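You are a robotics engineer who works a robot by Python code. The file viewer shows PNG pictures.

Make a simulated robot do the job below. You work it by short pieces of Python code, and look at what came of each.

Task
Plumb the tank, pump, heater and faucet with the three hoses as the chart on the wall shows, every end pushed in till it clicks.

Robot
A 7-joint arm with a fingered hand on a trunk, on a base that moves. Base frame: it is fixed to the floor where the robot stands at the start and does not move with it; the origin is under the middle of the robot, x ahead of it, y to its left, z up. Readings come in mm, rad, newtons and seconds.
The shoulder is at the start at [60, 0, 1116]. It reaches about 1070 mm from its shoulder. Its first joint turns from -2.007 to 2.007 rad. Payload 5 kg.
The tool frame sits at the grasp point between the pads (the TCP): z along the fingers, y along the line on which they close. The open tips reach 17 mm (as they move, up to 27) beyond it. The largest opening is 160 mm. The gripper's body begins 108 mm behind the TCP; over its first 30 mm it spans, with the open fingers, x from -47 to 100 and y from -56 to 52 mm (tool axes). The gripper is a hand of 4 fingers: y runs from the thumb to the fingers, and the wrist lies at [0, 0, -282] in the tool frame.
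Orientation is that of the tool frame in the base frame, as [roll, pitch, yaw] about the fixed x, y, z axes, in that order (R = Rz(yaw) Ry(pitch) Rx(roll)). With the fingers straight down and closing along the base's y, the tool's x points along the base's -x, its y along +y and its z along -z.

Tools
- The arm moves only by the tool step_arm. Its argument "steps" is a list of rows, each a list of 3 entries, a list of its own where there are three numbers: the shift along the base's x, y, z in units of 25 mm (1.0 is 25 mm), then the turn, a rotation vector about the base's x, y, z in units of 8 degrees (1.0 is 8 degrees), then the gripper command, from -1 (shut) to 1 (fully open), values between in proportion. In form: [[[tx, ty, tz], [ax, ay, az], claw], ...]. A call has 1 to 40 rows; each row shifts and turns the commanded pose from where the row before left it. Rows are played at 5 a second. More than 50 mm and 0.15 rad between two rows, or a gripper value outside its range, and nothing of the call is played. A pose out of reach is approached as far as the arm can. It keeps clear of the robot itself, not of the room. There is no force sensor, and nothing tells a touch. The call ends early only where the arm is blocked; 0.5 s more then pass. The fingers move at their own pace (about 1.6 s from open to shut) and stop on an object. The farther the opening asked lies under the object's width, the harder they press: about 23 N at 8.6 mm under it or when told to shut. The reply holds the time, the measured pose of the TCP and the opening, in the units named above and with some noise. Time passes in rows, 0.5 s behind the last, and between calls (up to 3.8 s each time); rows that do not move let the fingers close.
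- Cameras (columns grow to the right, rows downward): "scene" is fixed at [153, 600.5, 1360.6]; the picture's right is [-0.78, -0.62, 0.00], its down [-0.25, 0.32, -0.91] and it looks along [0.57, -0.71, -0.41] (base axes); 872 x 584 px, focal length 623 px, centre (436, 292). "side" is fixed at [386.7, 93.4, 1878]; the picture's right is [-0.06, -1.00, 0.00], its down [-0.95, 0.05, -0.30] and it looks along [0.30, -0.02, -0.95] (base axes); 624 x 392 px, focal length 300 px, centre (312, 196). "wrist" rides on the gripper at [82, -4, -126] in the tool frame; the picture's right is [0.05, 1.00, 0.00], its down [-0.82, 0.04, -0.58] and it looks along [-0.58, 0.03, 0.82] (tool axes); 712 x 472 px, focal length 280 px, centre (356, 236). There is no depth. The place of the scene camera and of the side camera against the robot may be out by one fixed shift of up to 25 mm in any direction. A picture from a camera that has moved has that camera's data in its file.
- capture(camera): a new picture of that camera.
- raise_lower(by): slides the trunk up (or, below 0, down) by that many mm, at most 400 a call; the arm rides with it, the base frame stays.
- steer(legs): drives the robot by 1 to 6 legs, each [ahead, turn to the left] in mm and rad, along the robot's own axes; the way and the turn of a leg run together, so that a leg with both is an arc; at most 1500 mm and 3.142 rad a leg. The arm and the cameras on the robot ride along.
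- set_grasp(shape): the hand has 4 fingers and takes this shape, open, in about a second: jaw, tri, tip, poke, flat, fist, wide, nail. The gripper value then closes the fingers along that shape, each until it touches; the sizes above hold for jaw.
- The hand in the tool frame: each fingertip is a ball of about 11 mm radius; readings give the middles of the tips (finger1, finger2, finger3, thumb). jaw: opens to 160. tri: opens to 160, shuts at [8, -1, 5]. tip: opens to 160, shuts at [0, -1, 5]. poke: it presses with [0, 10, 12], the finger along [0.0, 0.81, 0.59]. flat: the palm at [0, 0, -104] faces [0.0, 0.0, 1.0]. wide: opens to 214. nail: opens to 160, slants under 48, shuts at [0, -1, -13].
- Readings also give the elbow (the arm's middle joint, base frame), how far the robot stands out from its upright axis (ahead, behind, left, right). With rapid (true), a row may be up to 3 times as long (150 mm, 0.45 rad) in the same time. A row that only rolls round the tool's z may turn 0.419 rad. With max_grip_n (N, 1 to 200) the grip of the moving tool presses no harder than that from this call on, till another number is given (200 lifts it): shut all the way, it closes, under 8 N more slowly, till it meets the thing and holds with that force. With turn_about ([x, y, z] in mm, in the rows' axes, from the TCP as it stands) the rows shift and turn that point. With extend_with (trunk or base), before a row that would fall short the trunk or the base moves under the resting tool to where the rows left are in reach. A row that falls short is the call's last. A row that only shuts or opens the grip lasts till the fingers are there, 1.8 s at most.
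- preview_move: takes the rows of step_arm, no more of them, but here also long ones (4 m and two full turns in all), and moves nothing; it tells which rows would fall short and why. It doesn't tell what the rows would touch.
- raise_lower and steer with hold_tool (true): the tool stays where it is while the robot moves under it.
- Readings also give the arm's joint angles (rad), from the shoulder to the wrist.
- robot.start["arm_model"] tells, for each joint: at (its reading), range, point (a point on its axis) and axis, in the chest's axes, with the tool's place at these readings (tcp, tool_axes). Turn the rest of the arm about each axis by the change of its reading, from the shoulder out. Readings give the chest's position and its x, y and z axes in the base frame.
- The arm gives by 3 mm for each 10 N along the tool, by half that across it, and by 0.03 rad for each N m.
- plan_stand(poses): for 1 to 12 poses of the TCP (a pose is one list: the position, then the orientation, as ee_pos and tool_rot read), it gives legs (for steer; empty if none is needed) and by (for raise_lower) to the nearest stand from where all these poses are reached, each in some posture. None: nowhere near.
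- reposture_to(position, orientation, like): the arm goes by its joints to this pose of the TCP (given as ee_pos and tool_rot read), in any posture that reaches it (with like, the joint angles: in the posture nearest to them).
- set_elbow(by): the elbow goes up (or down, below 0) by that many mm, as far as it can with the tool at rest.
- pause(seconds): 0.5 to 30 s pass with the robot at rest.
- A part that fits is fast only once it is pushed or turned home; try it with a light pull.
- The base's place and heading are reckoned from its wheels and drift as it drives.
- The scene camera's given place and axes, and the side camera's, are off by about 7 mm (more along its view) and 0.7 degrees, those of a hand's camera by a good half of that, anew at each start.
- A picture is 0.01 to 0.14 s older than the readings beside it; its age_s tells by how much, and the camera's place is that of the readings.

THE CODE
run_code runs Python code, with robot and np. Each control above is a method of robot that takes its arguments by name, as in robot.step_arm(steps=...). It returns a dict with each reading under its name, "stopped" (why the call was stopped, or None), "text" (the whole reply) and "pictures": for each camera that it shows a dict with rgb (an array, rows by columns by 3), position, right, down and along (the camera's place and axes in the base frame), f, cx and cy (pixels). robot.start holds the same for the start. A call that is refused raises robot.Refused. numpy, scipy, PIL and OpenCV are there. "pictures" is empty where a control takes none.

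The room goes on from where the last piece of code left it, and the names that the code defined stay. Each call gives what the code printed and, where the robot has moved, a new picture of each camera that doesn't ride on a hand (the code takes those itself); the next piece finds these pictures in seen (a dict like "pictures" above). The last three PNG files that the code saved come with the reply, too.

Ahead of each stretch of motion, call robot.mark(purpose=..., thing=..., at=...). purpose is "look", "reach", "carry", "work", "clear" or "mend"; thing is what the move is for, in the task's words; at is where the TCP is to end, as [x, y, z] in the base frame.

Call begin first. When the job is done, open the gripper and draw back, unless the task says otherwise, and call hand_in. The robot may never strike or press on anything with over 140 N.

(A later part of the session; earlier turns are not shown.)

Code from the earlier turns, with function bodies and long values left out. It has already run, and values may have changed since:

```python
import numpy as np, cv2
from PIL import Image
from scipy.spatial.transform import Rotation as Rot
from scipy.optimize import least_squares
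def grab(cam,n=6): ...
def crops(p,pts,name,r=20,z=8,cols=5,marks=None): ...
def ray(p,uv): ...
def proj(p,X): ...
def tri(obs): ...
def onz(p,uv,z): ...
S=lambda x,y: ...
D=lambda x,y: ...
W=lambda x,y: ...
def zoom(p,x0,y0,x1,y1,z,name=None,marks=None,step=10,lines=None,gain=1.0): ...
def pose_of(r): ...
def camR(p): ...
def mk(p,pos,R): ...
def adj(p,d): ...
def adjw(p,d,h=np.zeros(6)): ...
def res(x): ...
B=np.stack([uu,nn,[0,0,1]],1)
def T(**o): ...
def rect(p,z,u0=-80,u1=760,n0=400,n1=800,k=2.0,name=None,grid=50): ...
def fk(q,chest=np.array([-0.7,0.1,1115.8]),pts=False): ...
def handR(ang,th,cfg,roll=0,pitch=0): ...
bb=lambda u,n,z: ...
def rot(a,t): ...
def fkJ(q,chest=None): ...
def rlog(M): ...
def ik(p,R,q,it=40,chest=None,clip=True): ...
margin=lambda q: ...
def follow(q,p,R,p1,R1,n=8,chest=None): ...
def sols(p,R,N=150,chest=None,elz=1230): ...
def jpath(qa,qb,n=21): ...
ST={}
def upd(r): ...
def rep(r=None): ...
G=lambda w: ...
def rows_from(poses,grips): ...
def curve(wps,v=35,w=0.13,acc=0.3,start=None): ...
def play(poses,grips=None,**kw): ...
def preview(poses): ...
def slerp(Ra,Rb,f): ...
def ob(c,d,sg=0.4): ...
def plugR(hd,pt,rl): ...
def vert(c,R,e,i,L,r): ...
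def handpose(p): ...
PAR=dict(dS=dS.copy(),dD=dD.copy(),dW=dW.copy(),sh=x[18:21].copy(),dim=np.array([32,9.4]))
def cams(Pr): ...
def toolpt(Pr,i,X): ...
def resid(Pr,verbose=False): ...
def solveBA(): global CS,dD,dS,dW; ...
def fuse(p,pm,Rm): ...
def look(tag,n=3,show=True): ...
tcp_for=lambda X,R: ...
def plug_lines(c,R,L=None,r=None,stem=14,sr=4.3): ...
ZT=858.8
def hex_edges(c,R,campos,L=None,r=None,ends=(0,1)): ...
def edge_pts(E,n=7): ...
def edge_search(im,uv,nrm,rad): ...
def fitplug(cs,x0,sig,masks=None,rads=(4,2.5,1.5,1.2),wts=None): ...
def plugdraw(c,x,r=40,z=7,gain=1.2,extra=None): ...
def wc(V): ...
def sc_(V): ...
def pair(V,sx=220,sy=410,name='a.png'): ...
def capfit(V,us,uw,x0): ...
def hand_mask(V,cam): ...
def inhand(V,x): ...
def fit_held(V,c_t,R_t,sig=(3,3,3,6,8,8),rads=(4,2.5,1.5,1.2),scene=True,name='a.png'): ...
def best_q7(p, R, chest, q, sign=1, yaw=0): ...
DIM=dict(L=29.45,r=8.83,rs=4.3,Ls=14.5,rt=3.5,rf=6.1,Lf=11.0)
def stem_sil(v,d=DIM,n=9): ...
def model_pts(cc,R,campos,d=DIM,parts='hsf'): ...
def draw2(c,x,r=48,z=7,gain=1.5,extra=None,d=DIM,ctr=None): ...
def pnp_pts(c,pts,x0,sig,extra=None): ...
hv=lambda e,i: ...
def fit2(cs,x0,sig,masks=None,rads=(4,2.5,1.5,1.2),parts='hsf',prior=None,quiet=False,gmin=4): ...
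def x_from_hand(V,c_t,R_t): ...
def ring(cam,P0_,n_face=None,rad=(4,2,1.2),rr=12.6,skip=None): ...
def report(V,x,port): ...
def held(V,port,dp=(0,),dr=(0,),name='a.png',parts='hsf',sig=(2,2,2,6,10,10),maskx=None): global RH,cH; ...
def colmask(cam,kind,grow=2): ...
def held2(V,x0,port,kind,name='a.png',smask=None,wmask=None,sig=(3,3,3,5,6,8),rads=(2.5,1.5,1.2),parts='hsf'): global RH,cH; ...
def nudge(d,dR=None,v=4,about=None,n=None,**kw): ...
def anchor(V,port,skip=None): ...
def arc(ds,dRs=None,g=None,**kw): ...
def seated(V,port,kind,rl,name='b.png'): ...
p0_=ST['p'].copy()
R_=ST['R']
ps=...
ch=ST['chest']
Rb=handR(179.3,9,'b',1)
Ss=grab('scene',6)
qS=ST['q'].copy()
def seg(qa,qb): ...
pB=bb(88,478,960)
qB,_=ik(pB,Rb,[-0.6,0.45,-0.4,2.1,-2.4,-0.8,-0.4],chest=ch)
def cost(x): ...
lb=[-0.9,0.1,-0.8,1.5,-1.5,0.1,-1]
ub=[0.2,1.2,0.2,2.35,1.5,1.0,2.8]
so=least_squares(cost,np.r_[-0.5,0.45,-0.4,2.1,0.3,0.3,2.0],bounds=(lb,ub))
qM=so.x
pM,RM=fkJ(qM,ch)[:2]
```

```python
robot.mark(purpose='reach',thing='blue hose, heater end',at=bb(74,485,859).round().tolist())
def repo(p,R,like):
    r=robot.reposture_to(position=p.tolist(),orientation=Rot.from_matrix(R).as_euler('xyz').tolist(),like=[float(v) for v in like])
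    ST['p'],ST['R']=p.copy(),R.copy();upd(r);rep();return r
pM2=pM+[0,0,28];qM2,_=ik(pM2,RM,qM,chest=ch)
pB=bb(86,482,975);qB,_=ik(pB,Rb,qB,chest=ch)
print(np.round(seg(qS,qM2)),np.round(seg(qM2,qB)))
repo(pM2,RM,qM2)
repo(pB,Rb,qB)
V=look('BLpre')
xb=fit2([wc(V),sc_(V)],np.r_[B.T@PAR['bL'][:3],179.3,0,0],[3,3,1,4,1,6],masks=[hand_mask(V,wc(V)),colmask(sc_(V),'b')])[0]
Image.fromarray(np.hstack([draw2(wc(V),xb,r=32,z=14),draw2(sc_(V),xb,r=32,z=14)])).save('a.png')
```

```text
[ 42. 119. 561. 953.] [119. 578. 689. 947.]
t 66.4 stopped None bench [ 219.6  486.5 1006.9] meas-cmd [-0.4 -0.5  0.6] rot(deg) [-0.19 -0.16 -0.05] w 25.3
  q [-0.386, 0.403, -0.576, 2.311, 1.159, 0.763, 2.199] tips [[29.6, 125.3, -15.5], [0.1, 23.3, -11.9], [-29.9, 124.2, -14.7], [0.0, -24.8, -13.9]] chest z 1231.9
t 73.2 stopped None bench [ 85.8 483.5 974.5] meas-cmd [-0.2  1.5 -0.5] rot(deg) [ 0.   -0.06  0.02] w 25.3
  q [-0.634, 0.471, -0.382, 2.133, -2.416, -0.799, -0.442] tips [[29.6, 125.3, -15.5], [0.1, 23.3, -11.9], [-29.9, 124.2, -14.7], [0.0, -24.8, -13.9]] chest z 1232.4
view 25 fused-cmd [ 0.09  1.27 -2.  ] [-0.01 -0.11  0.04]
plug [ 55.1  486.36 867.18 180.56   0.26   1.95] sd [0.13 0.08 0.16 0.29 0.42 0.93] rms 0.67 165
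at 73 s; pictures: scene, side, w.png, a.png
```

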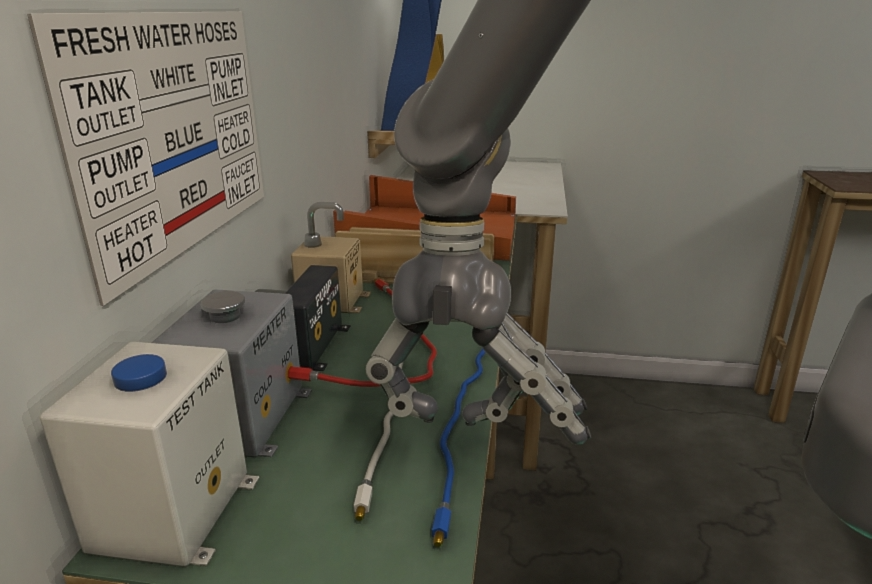

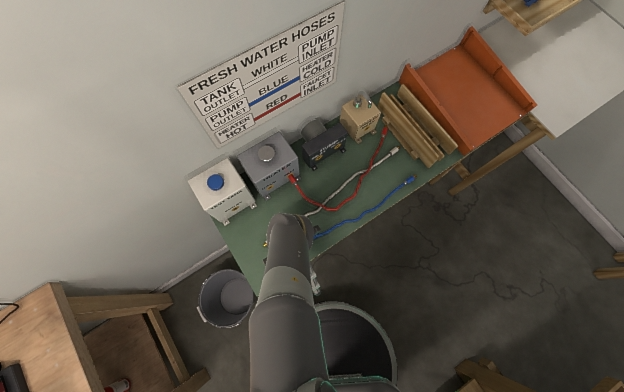

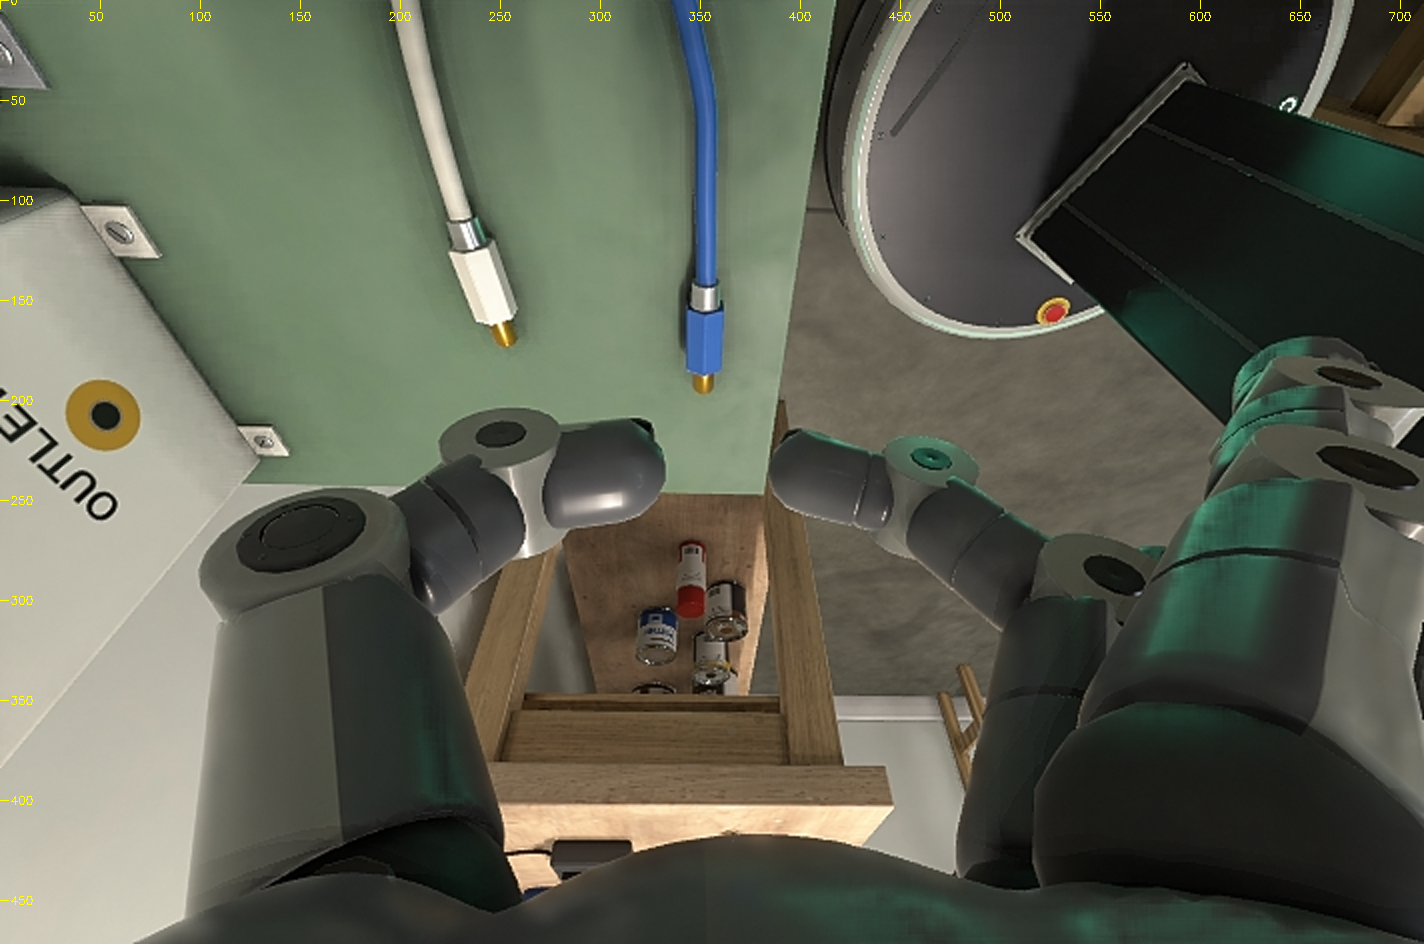

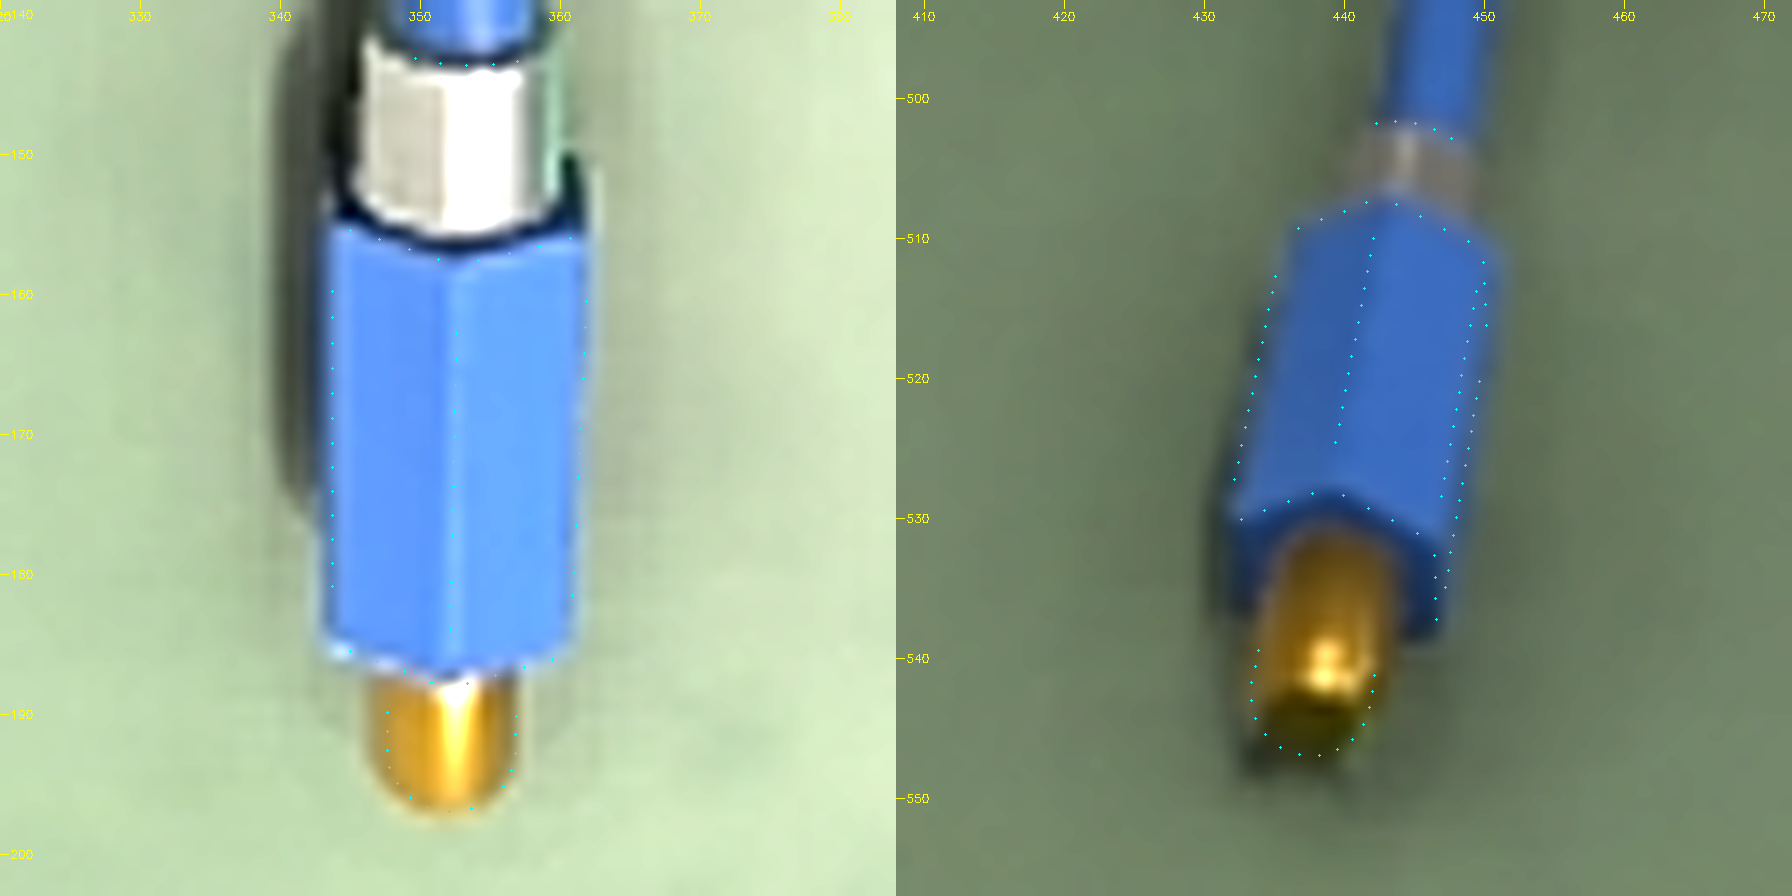

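```python
DIM['rs']=4.6;DIM['rt']=3.8
def collar_pose(xp,th=9,roll=0.9,dyaw=0,back=21.7):
    a=np.array([np.cos(np.radians(xp[3])),np.sin(np.radians(xp[3])),0]);R=handR(xp[3]+dyaw,th,'b',roll)
    pc=xp[:3]-a*back;t=B@np.r_[pc[:2],0]-R@np.array([0,-1.0,-12.0]);t[2]=ZT
    return t,R
def down_report(V,xp,kind):
    c=wc(V);x=fit2([c,sc_(V)],xp,[3,3,0.7,4,1,6],masks=[hand_mask(V,c),colmask(sc_(V),kind)])[0]
    ct,Rt=inhand(V,x);print('collar in hand',(ct-21.5*Rt[:,0]).round(1))
    t,R=handpose(V['p']);print('tips',[(B.T@(t+R@f)-[0,0,ZT]).round(1) for f in V['ft']])
    Image.fromarray(np.hstack([draw2(c,x,r=64,z=7,ctr=proj(c,B@x[:3])-[0,14]),draw2(sc_(V),x,r=64,z=7)])).save('a.png');return x,ct,Rt
OFF=B@[0,0.8,-0.3]
tg,Rn=collar_pose(xb);tg=tg-OFF+[0,0,0.3]
play(curve([(tg+B@[2,0,30],Rn),(tg,Rn)],v=22,acc=0.25),G(22))
V=look('BLdown',show=False);xb2,cH,RH=down_report(V,xb,'b')
```

```text
t 75.2 stopped None bench [ 75.1 485.  860.2] meas-cmd [0.2 0.4 0.8] rot(deg) [-0.21 -0.06 -0.31] w 22.3
  q [-0.531, 0.731, -0.234, 2.1, -2.281, -0.553, -0.702] tips [[29.7, 122.2, -13.0], [0.0, 20.8, -12.4], [-29.9, 124.2, -14.7], [0.4, -23.3, -13.6]] chest z 1232.4
view 26 fused-cmd [-0.36 -0.12  0.41] [-0.24 -0.02 -0.34]
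plug [ 54.19 485.54 868.25 179.83   0.43   1.87] sd [0.15 0.07 0.12 0.22 0.24 0.77] rms 0.65 165
in hand: centre [-21.4  -1.   -5.2] tilt 8.5 side -0.4
collar in hand [-0.2 -0.8 -8.4]
tips [array([106.4, 362.6,  11.7]), array([ 76.6, 463.9,  13.7]), array([ 47.8, 360.6,  22.7]), array([ 77. , 508. ,  13.9])]
at 75 s; pictures: scene, side, a.png
```

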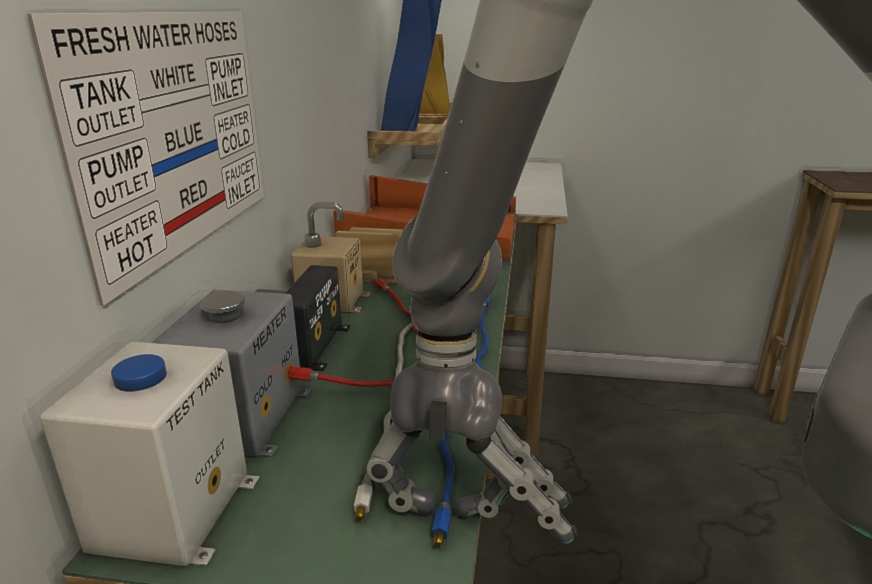

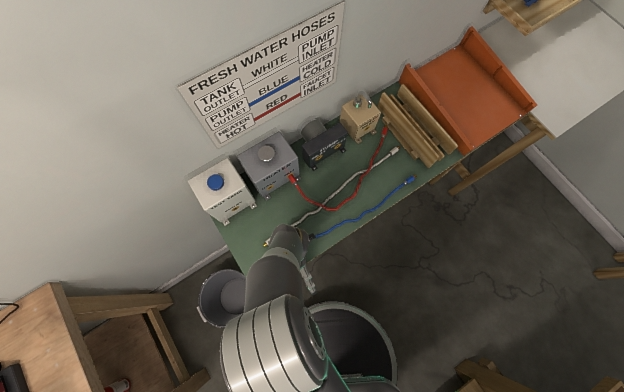

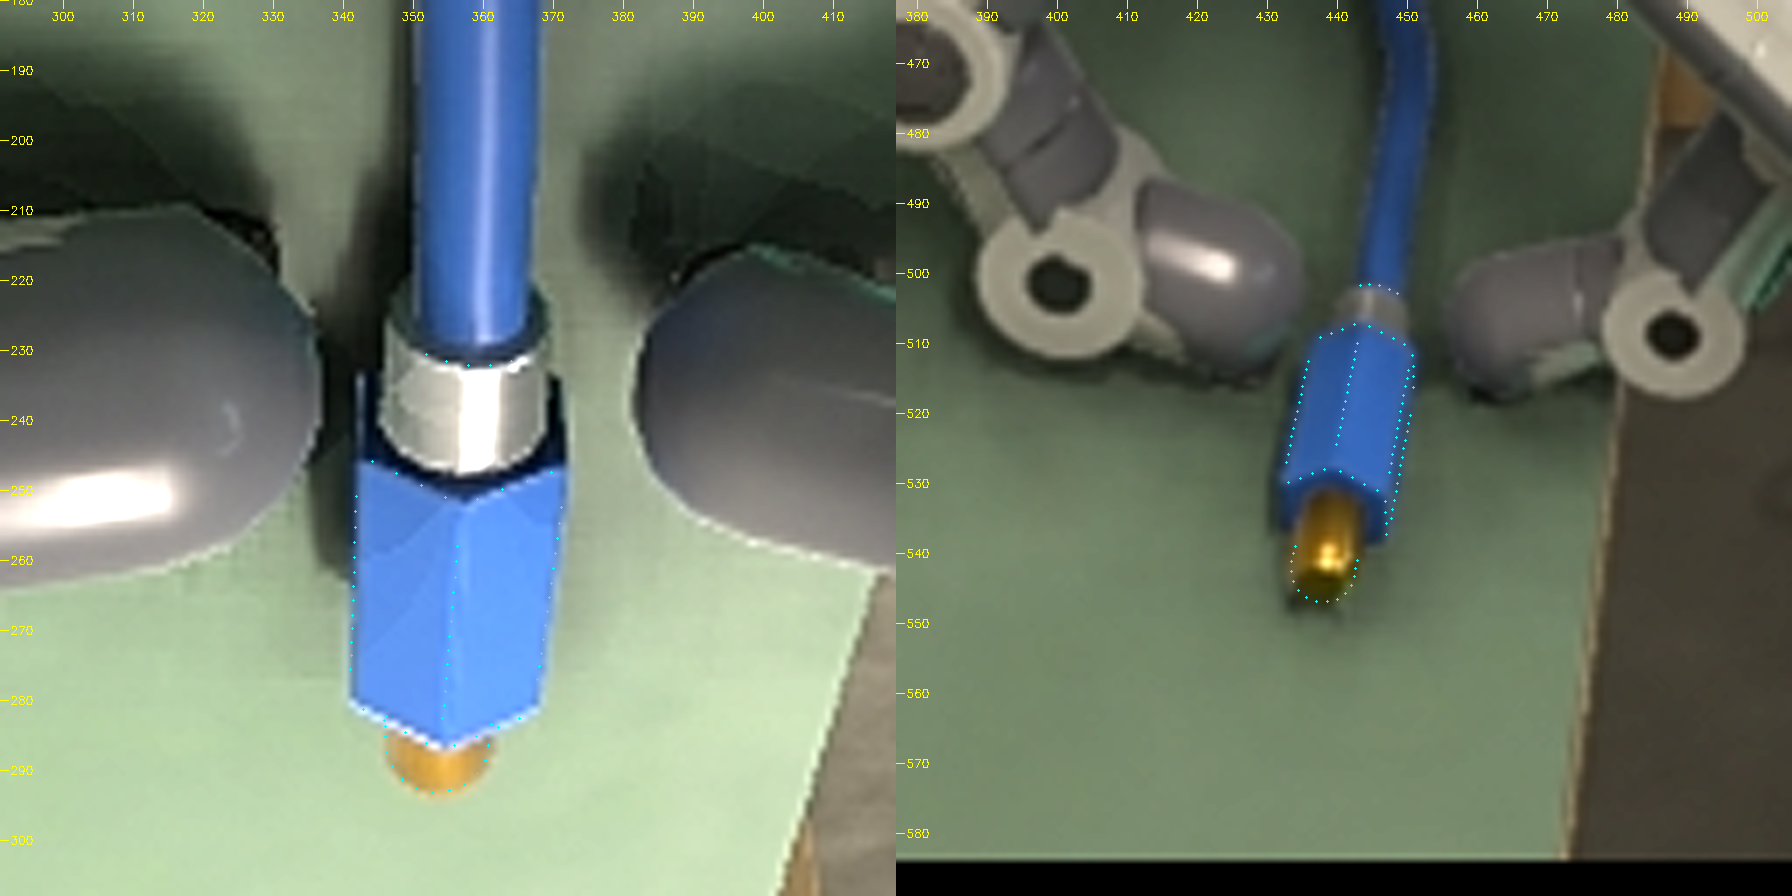

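```python
def grip_lift(dz=-1.2,d=(0,0)):
    p1=ST['p']+B@[d[0],d[1],dz];R_=ST['R']
    play([(p1,R_)]*3,[ST['g'],-1,-1],max_grip_n=5)
    play([(p1+[0,0,8],R_),(p1+[0,0,16],R_),(p1+[0,0,24],R_)],-1)
    return ST['w']>3.0
ok=grip_lift(-1.3)
COLD=B.T@PAR['cold'];print(COLD,ok)
PIN=np.array([-2.0,-2.3,-2.5])
if ok:
    robot.mark(purpose='carry',thing='blue hose, heater end to heater COLD',at=bb(172,686,907).round().tolist())
    Rp_=handR(90,8,'b',3)
    ps=curve([(bb(100,515,912),handR(162,9,'b',2)),(bb(152,600,915),handR(112,8,'b',3)),(bb(COLD[0]+1,657,897)-Rp_@PIN,Rp_)],v=22,w=0.11,acc=0.3)
    play(ps,-1)
V=look('cold1')
RH0=np.array([[-1,0,0],[0,1,0],[0,0,-1.]]).T
RH=RH0.copy();cH=PIN+21.5*RH[:,0]
anchor(V,COLD)
x,P,tip,sph,col=held(V,COLD,dp=(-8,0,8,16),dr=(-15,0,15))
```

```text
t 76.5 stopped None bench [ 75.3 485.1 859.7] meas-cmd [0.4 0.5 1.6] rot(deg) [-0.04 -0.06 -0.33] w 9.3
  q [-0.531, 0.731, -0.232, 2.101, -2.281, -0.55, -0.705] tips [[29.7, 120.2, -11.3], [0.5, 14.1, -13.0], [-29.7, 123.0, -12.8], [-0.5, -18.0, -14.7]] chest z 1232.4
t 77.6 stopped None bench [ 73.9 484.5 881.3] meas-cmd [-1.1 -0.  -0.8] rot(deg) [-0.1  -0.    0.08] w 6.7
  q [-0.559, 0.679, -0.267, 2.114, -2.304, -0.599, -0.66] tips [[30.2, 109.5, -4.1], [-0.4, 11.7, -11.8], [-30.3, 110.7, -3.9], [0.3, -17.5, -14.1]] chest z 1232.4
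[171.795 722.662 909.83 ] True
t 81.4 stopped None bench [171.  655.6 894.3] meas-cmd [ 0.7  0.2 -0.1] rot(deg) [-0.2   0.04 -0.19] w 0.0
  q [-0.674, 0.942, -0.585, 1.642, -2.026, -0.84, 0.892] tips [[30.0, 99.7, 2.3], [0.3, 7.5, -12.7], [-29.4, 99.8, 2.2], [-0.1, -12.8, -13.9]] chest z 1232.4
view 27 fused-cmd [ 0.09  0.26 -1.12] [-0.18  0.2  -0.16]
anchor shift [ 0.21 -0.08 -0.6 ] ring r 14.03 n 48
plug [172.17 678.65 895.26  92.52  -0.03 -12.5 ] fit 0.06 14
in hand: centre [-23.3  -1.3   0.5] tilt 8.0 side 2.7
collar in hand [-2.  -2.3 -2.5]
port seen [171.8  722.66 909.83] r 14.04 n48 | tip-port [ -0.91 -14.82 -14.58] nose centre-port [ -0.74 -18.81 -14.58] collar-port [  1.32 -65.49 -14.56]
at 81 s; pictures: scene, side, w.png, a.png
```

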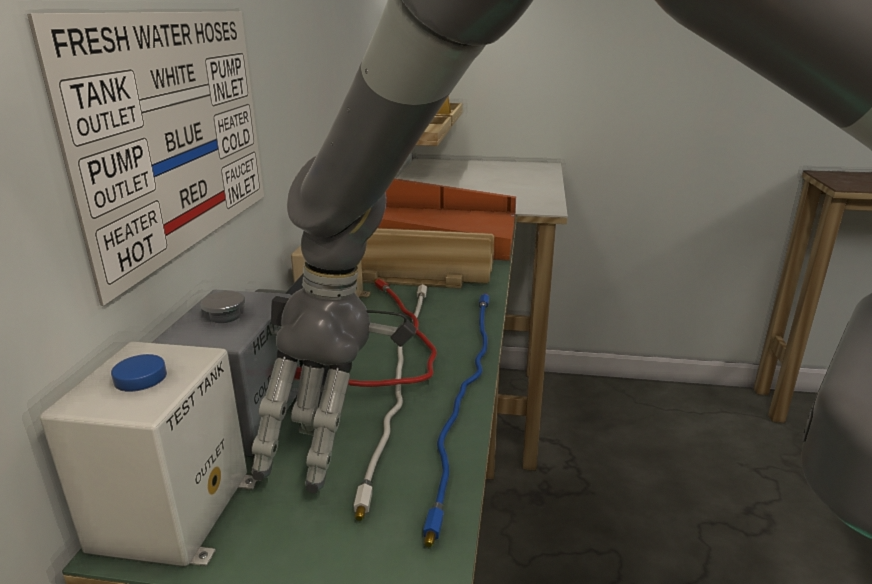

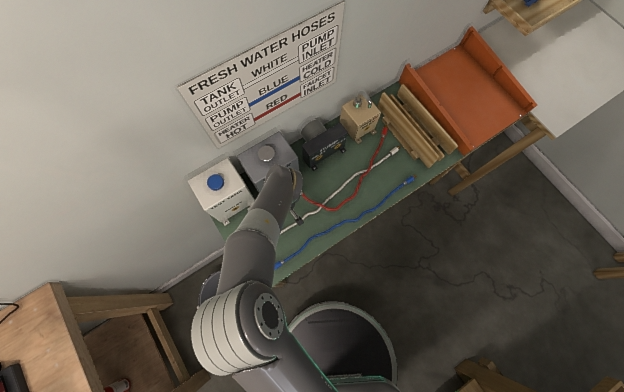

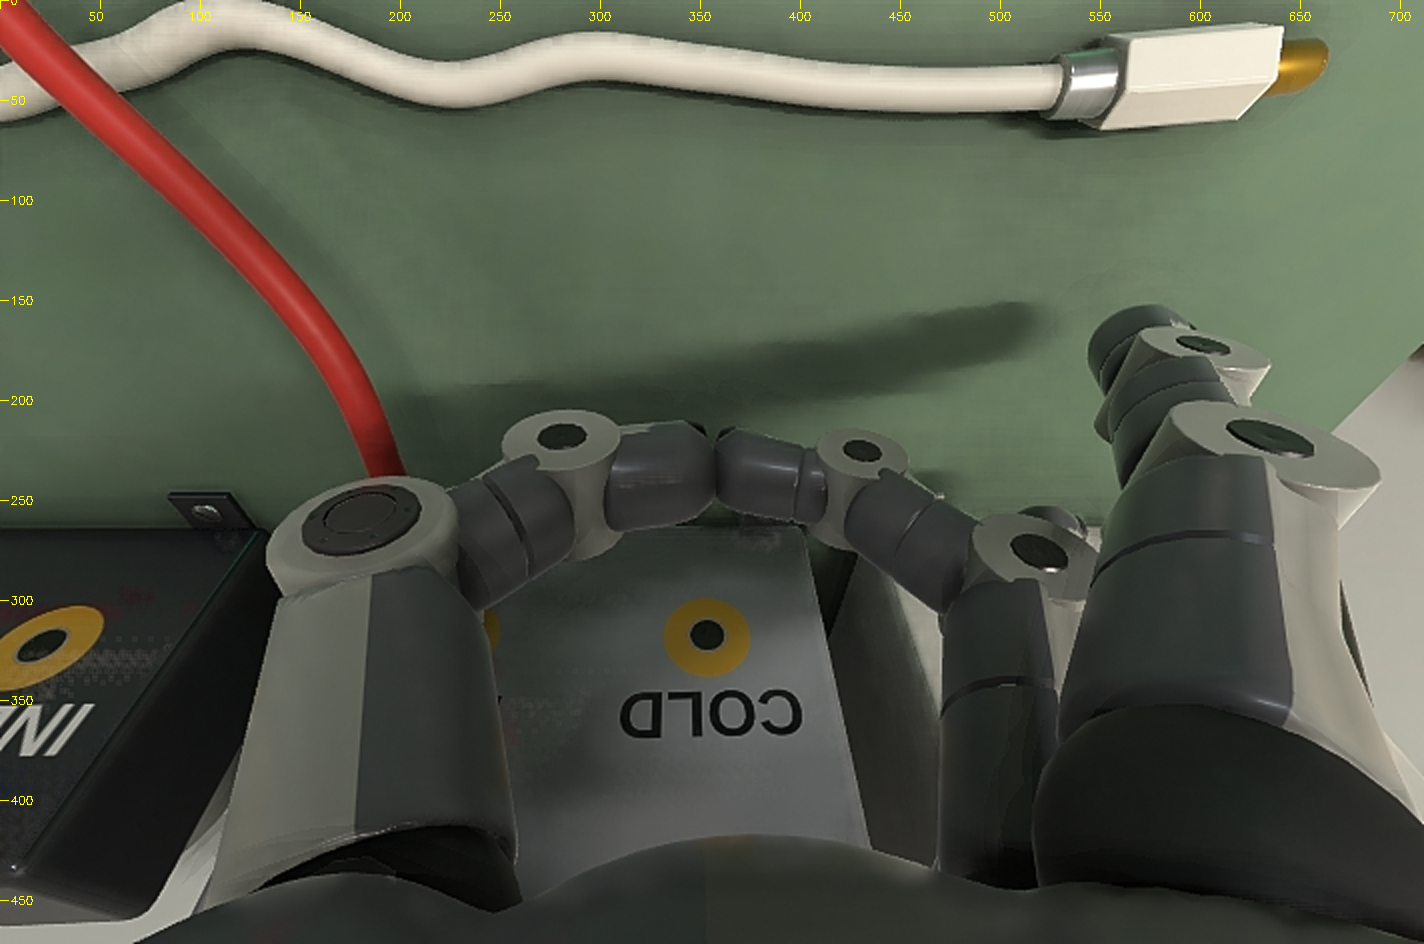

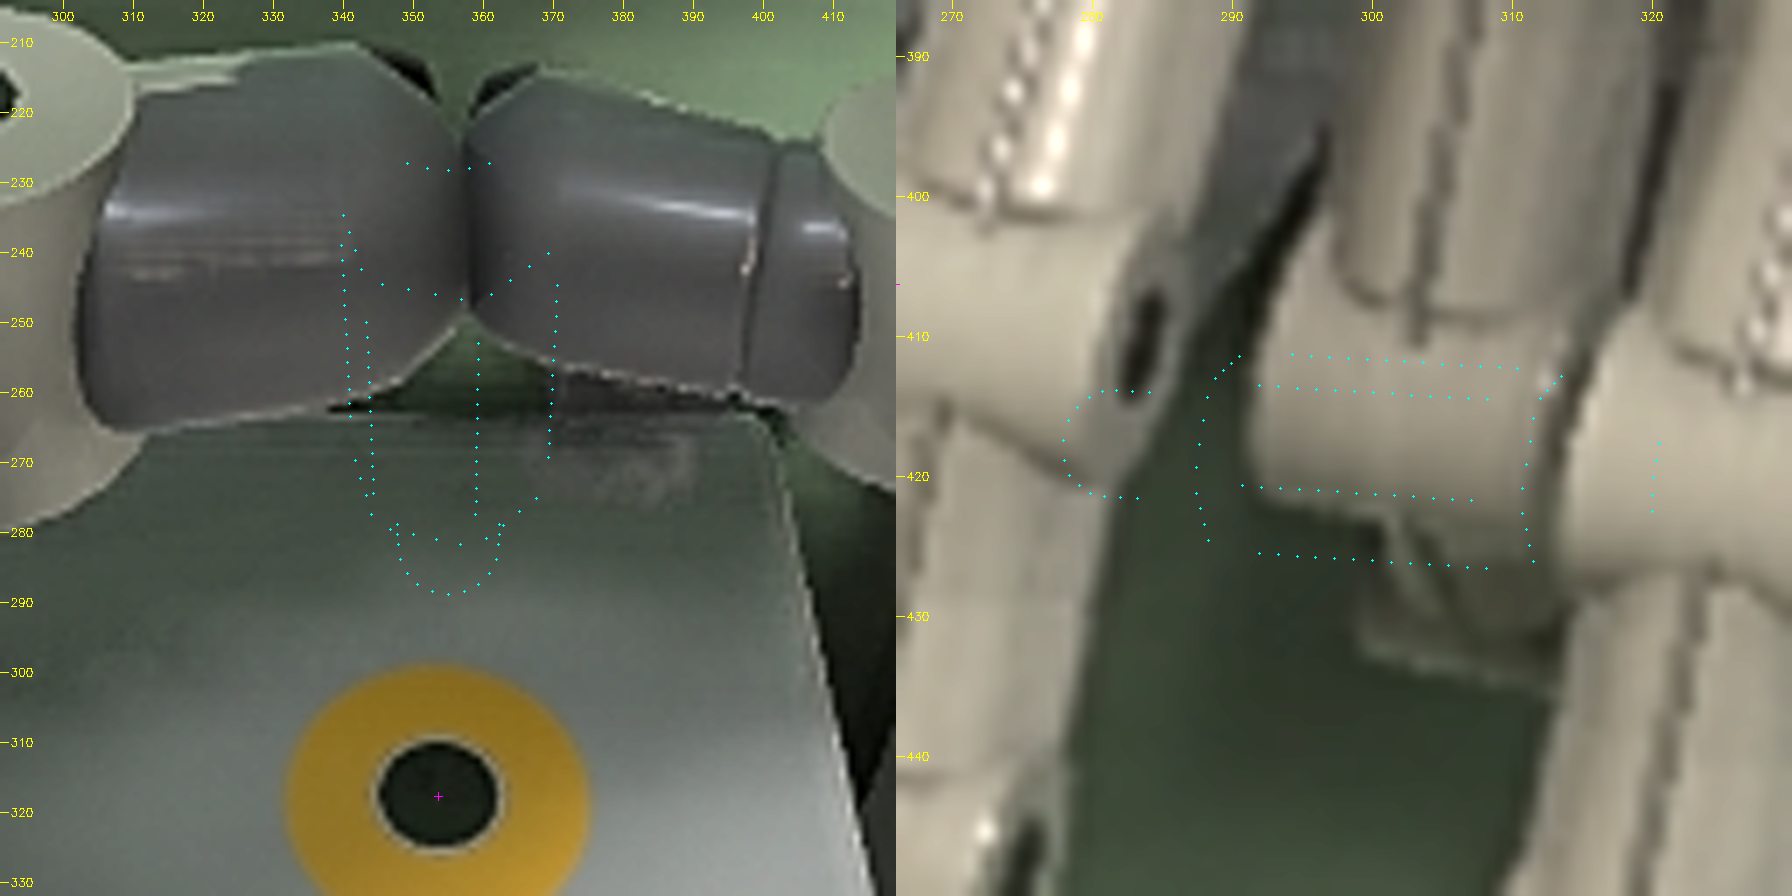

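```python
def fit_scene(V,kind,uv_front,uv_rear):
    s_=sc_(V);a=B.T@onz(s_,uv_front,ZT+17.6);b=B.T@onz(s_,uv_rear,ZT+17.6)
    x0=np.r_[(a+b)[:2]/2,ZT+8.8,np.degrees(np.arctan2(*(a-b)[1::-1])),0,0]
    x=fit2([s_],x0,[3,3,0.3,6,0.5,15],masks=[colmask(s_,kind)])[0]
    Image.fromarray(draw2(s_,x,r=32,z=14)).save('a.png');return x
xb=fit_scene(V,'b',(431,528),(436.5,506.5))
robot.mark(purpose='mend',thing='blue hose, heater end: grip again',at=bb(76,495,864).round().tolist())
OFF=B@[-0.2,0.2,-0.3]
tg,Rn=collar_pose(xb,th=6,roll=0.5,back=21.3);tg=tg-OFF+[0,0,5.3]
ps=curve([(bb(150,610,925),handR(112,8,'b',3)),(tg+B@[8,12,42],handR(xb[3]%360-8,7,'b',1)),(tg+[0,0,14],Rn),(tg,Rn)],v=28,w=0.13,acc=0.3)
play(ps,G(23),max_grip_n=200)
V=look('BLdown2',show=False);xb2,cH,RH=down_report(V,xb,'b')
```

```text
plug [ 53.38 494.24 867.6  178.84  -0.15  -4.94] sd [0.38 0.11 0.3  0.45 0.44 1.21] rms 0.54 89
t 84.8 stopped None bench [ 74.6 492.6 863.9] meas-cmd [ 1.   0.  -0.5] rot(deg) [-0.11 -0.21 -0.01] w 22.4
  q [-0.616, 0.724, -0.29, 2.1, -2.302, -0.531, -0.627] tips [[30.0, 124.6, -15.0], [0.1, 22.6, -11.4], [-29.6, 125.6, -15.0], [0.0, -24.0, -14.0]] chest z 1231.3
view 28 fused-cmd [ 0.64  0.06 -0.8 ] [-0.14 -0.2   0.01]
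plug [ 53.15 494.37 867.59 178.41   0.81  -1.24] sd [0.13 0.04 0.12 0.2  0.25 0.52] rms 0.64 186
in hand: centre [-21.4  -1.3  -1.9] tilt 5.0 side -0.4
collar in hand [ 0.  -1.1 -3.7]
tips [array([103.1, 367.5,  18.1]), array([ 75. , 470.1,  16.4]), array([ 43.8, 367.8,  24.1]), array([ 76.1, 516.7,  18.5])]
at 85 s; pictures: scene, side, a.png
```

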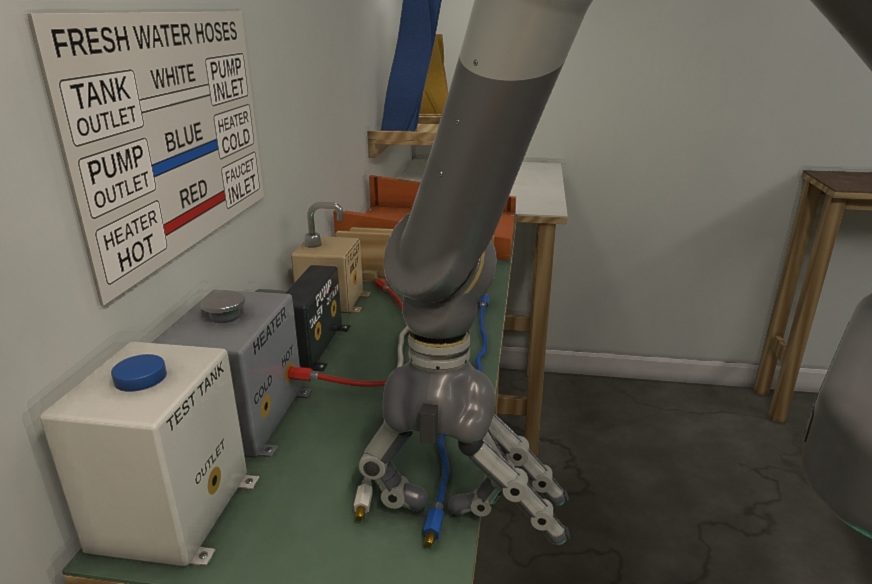

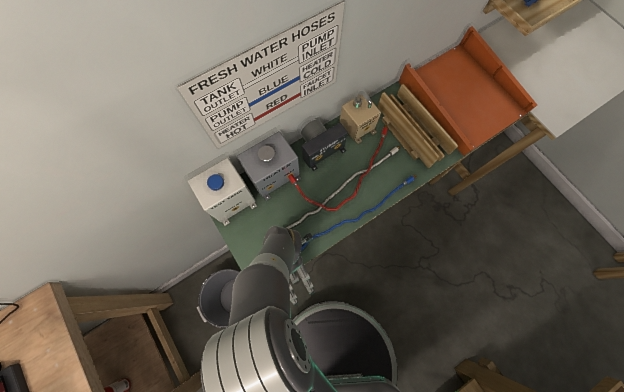

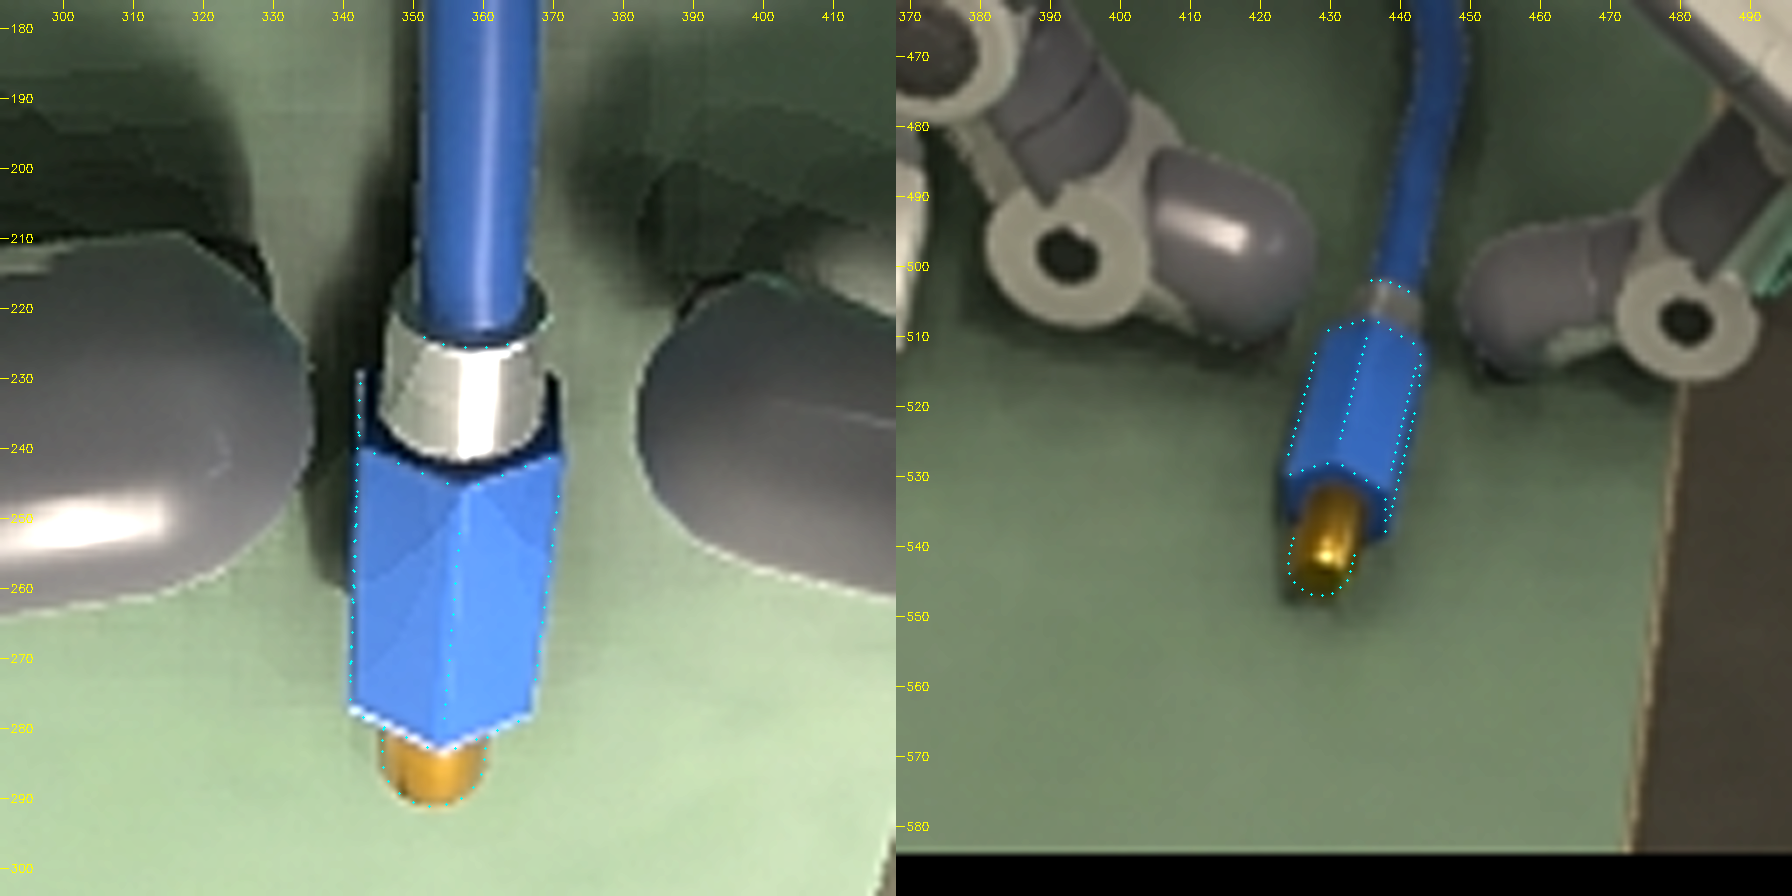

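```python
import inspect
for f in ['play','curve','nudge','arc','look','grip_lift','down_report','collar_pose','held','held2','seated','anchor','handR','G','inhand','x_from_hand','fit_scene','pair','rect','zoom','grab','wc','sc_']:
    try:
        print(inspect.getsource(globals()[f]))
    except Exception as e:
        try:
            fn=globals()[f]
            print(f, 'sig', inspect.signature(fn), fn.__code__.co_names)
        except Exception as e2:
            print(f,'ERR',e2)
print({k:(np.round(v,2) if isinstance(v,np.ndarray) else v) for k,v in ST.items()})
```

```text
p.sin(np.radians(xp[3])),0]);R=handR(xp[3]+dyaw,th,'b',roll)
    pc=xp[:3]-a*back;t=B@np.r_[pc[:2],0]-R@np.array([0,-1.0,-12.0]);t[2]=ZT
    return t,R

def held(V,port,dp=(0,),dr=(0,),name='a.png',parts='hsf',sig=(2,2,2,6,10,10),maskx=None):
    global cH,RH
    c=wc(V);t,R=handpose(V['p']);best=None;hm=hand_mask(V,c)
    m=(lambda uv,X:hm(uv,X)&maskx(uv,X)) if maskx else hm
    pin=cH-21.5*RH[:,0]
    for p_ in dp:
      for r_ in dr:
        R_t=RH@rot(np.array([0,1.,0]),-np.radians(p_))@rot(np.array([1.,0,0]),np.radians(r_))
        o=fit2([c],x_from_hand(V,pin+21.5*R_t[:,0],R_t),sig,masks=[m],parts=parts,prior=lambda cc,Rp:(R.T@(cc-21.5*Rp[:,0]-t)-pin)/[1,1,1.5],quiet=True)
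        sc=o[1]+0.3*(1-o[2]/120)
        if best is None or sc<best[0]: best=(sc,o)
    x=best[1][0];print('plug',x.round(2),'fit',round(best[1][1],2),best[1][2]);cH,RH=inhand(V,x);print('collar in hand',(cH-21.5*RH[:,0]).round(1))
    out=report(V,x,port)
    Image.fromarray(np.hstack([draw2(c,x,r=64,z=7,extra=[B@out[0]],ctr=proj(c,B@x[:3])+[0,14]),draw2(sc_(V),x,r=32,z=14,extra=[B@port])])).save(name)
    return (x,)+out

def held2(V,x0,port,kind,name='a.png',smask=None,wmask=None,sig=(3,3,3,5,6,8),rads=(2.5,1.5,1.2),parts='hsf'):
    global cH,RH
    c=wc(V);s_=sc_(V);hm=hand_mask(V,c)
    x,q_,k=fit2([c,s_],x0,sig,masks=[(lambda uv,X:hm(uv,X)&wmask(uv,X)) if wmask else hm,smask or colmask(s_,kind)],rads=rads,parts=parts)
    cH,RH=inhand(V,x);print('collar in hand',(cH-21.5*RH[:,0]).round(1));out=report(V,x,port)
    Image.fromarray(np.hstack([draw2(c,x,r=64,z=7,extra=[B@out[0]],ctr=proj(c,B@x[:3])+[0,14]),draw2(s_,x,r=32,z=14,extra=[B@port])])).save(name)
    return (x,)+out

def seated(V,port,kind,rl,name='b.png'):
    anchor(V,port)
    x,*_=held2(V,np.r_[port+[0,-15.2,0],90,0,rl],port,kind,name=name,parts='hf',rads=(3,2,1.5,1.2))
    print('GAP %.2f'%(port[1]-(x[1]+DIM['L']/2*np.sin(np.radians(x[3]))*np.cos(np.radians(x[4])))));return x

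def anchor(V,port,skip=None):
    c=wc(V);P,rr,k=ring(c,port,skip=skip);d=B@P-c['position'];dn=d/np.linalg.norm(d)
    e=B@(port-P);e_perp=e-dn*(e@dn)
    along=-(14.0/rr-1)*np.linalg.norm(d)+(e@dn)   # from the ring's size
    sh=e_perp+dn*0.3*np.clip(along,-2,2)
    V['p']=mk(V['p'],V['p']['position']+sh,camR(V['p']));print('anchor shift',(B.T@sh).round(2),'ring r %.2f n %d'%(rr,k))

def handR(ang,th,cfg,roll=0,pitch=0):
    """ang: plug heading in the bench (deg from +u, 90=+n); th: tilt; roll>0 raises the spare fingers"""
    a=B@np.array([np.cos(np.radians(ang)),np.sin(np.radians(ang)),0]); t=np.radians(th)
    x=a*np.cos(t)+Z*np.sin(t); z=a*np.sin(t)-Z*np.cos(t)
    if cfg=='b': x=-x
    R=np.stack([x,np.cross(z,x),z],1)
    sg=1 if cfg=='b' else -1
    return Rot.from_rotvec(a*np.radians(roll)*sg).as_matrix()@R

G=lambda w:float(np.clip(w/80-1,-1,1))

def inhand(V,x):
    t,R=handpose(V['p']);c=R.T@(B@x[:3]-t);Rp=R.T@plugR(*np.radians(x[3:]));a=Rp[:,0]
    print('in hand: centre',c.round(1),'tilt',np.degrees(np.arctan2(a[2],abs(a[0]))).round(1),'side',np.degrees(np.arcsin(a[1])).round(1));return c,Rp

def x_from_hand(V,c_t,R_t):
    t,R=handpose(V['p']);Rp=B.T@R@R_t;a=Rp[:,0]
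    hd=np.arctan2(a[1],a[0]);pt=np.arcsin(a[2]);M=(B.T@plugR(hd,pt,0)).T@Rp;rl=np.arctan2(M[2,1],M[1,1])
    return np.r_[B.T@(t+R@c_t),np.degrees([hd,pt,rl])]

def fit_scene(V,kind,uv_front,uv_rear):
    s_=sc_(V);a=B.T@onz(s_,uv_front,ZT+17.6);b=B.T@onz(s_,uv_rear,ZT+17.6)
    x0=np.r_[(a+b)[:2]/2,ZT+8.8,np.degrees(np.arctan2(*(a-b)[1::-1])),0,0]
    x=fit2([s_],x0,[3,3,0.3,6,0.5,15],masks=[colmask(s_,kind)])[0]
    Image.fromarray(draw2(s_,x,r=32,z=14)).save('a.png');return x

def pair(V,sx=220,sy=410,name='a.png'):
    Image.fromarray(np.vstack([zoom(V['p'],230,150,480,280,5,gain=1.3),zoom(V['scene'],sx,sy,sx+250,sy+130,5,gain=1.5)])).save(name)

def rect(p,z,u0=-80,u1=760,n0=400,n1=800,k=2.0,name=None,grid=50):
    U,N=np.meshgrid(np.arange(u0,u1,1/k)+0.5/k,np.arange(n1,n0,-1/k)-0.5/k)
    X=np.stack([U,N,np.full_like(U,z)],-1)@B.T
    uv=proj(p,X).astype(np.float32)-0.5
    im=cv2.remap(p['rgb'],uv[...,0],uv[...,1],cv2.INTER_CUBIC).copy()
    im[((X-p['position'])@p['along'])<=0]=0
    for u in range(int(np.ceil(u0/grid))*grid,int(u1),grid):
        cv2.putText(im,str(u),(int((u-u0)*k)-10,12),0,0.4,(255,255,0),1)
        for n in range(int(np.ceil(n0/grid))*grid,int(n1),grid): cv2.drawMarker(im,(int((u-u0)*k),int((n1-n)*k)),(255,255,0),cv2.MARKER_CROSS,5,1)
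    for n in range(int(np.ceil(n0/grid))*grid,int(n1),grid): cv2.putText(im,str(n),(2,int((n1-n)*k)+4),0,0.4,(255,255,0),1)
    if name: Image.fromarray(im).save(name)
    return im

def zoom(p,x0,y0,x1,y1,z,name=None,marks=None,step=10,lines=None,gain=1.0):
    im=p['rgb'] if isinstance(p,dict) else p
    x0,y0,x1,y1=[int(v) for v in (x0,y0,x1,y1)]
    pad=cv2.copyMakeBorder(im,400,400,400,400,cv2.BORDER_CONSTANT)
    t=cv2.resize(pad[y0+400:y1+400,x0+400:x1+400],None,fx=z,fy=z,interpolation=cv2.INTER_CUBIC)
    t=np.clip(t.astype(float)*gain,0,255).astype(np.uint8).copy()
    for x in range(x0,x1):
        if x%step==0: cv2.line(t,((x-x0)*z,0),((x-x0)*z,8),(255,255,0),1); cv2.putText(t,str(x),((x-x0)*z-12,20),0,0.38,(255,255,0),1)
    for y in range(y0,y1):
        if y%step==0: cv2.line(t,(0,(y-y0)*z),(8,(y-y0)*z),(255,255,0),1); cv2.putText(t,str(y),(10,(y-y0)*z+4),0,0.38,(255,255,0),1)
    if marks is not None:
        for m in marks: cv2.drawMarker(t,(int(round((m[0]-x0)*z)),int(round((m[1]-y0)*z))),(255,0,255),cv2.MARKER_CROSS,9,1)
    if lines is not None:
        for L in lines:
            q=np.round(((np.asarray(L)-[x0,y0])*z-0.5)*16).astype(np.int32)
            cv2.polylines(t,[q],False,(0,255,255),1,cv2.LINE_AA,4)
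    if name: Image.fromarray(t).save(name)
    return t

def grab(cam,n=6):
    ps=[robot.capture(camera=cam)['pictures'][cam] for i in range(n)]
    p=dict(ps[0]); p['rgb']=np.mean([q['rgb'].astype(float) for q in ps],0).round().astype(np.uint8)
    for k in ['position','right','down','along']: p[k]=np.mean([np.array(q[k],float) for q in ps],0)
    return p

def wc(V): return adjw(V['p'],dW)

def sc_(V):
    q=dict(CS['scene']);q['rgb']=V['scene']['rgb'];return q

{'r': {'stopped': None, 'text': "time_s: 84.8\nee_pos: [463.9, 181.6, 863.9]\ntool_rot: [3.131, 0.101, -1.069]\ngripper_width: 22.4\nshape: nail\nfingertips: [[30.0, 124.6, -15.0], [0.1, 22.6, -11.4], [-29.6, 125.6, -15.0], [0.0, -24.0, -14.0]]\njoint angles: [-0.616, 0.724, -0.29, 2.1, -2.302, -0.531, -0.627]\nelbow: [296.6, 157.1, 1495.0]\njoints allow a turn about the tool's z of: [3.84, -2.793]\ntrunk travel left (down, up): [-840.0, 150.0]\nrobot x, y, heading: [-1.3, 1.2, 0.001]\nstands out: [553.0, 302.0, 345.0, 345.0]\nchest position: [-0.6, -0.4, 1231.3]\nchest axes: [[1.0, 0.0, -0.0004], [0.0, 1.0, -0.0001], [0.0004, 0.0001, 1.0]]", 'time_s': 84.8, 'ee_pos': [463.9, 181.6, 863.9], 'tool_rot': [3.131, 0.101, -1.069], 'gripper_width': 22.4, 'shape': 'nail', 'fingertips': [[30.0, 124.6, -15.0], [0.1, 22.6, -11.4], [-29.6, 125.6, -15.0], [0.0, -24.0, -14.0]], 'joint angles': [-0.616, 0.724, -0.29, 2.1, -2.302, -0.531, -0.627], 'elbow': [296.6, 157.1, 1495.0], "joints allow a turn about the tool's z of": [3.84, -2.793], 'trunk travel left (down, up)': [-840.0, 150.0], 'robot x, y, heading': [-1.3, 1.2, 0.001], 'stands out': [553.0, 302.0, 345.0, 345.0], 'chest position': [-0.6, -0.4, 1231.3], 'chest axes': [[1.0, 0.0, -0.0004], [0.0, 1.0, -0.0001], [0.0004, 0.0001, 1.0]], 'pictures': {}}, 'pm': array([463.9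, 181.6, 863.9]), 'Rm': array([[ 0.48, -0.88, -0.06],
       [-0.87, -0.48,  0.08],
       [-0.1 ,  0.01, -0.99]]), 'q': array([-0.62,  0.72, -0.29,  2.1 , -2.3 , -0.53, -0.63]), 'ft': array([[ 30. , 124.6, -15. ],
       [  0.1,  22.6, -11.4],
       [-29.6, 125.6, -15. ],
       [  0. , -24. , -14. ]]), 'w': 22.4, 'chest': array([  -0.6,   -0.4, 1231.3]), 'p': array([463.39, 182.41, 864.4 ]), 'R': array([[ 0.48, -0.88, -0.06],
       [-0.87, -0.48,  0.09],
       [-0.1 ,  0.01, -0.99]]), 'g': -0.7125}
at 85 s; pictures: none, as the robot has not moved
```

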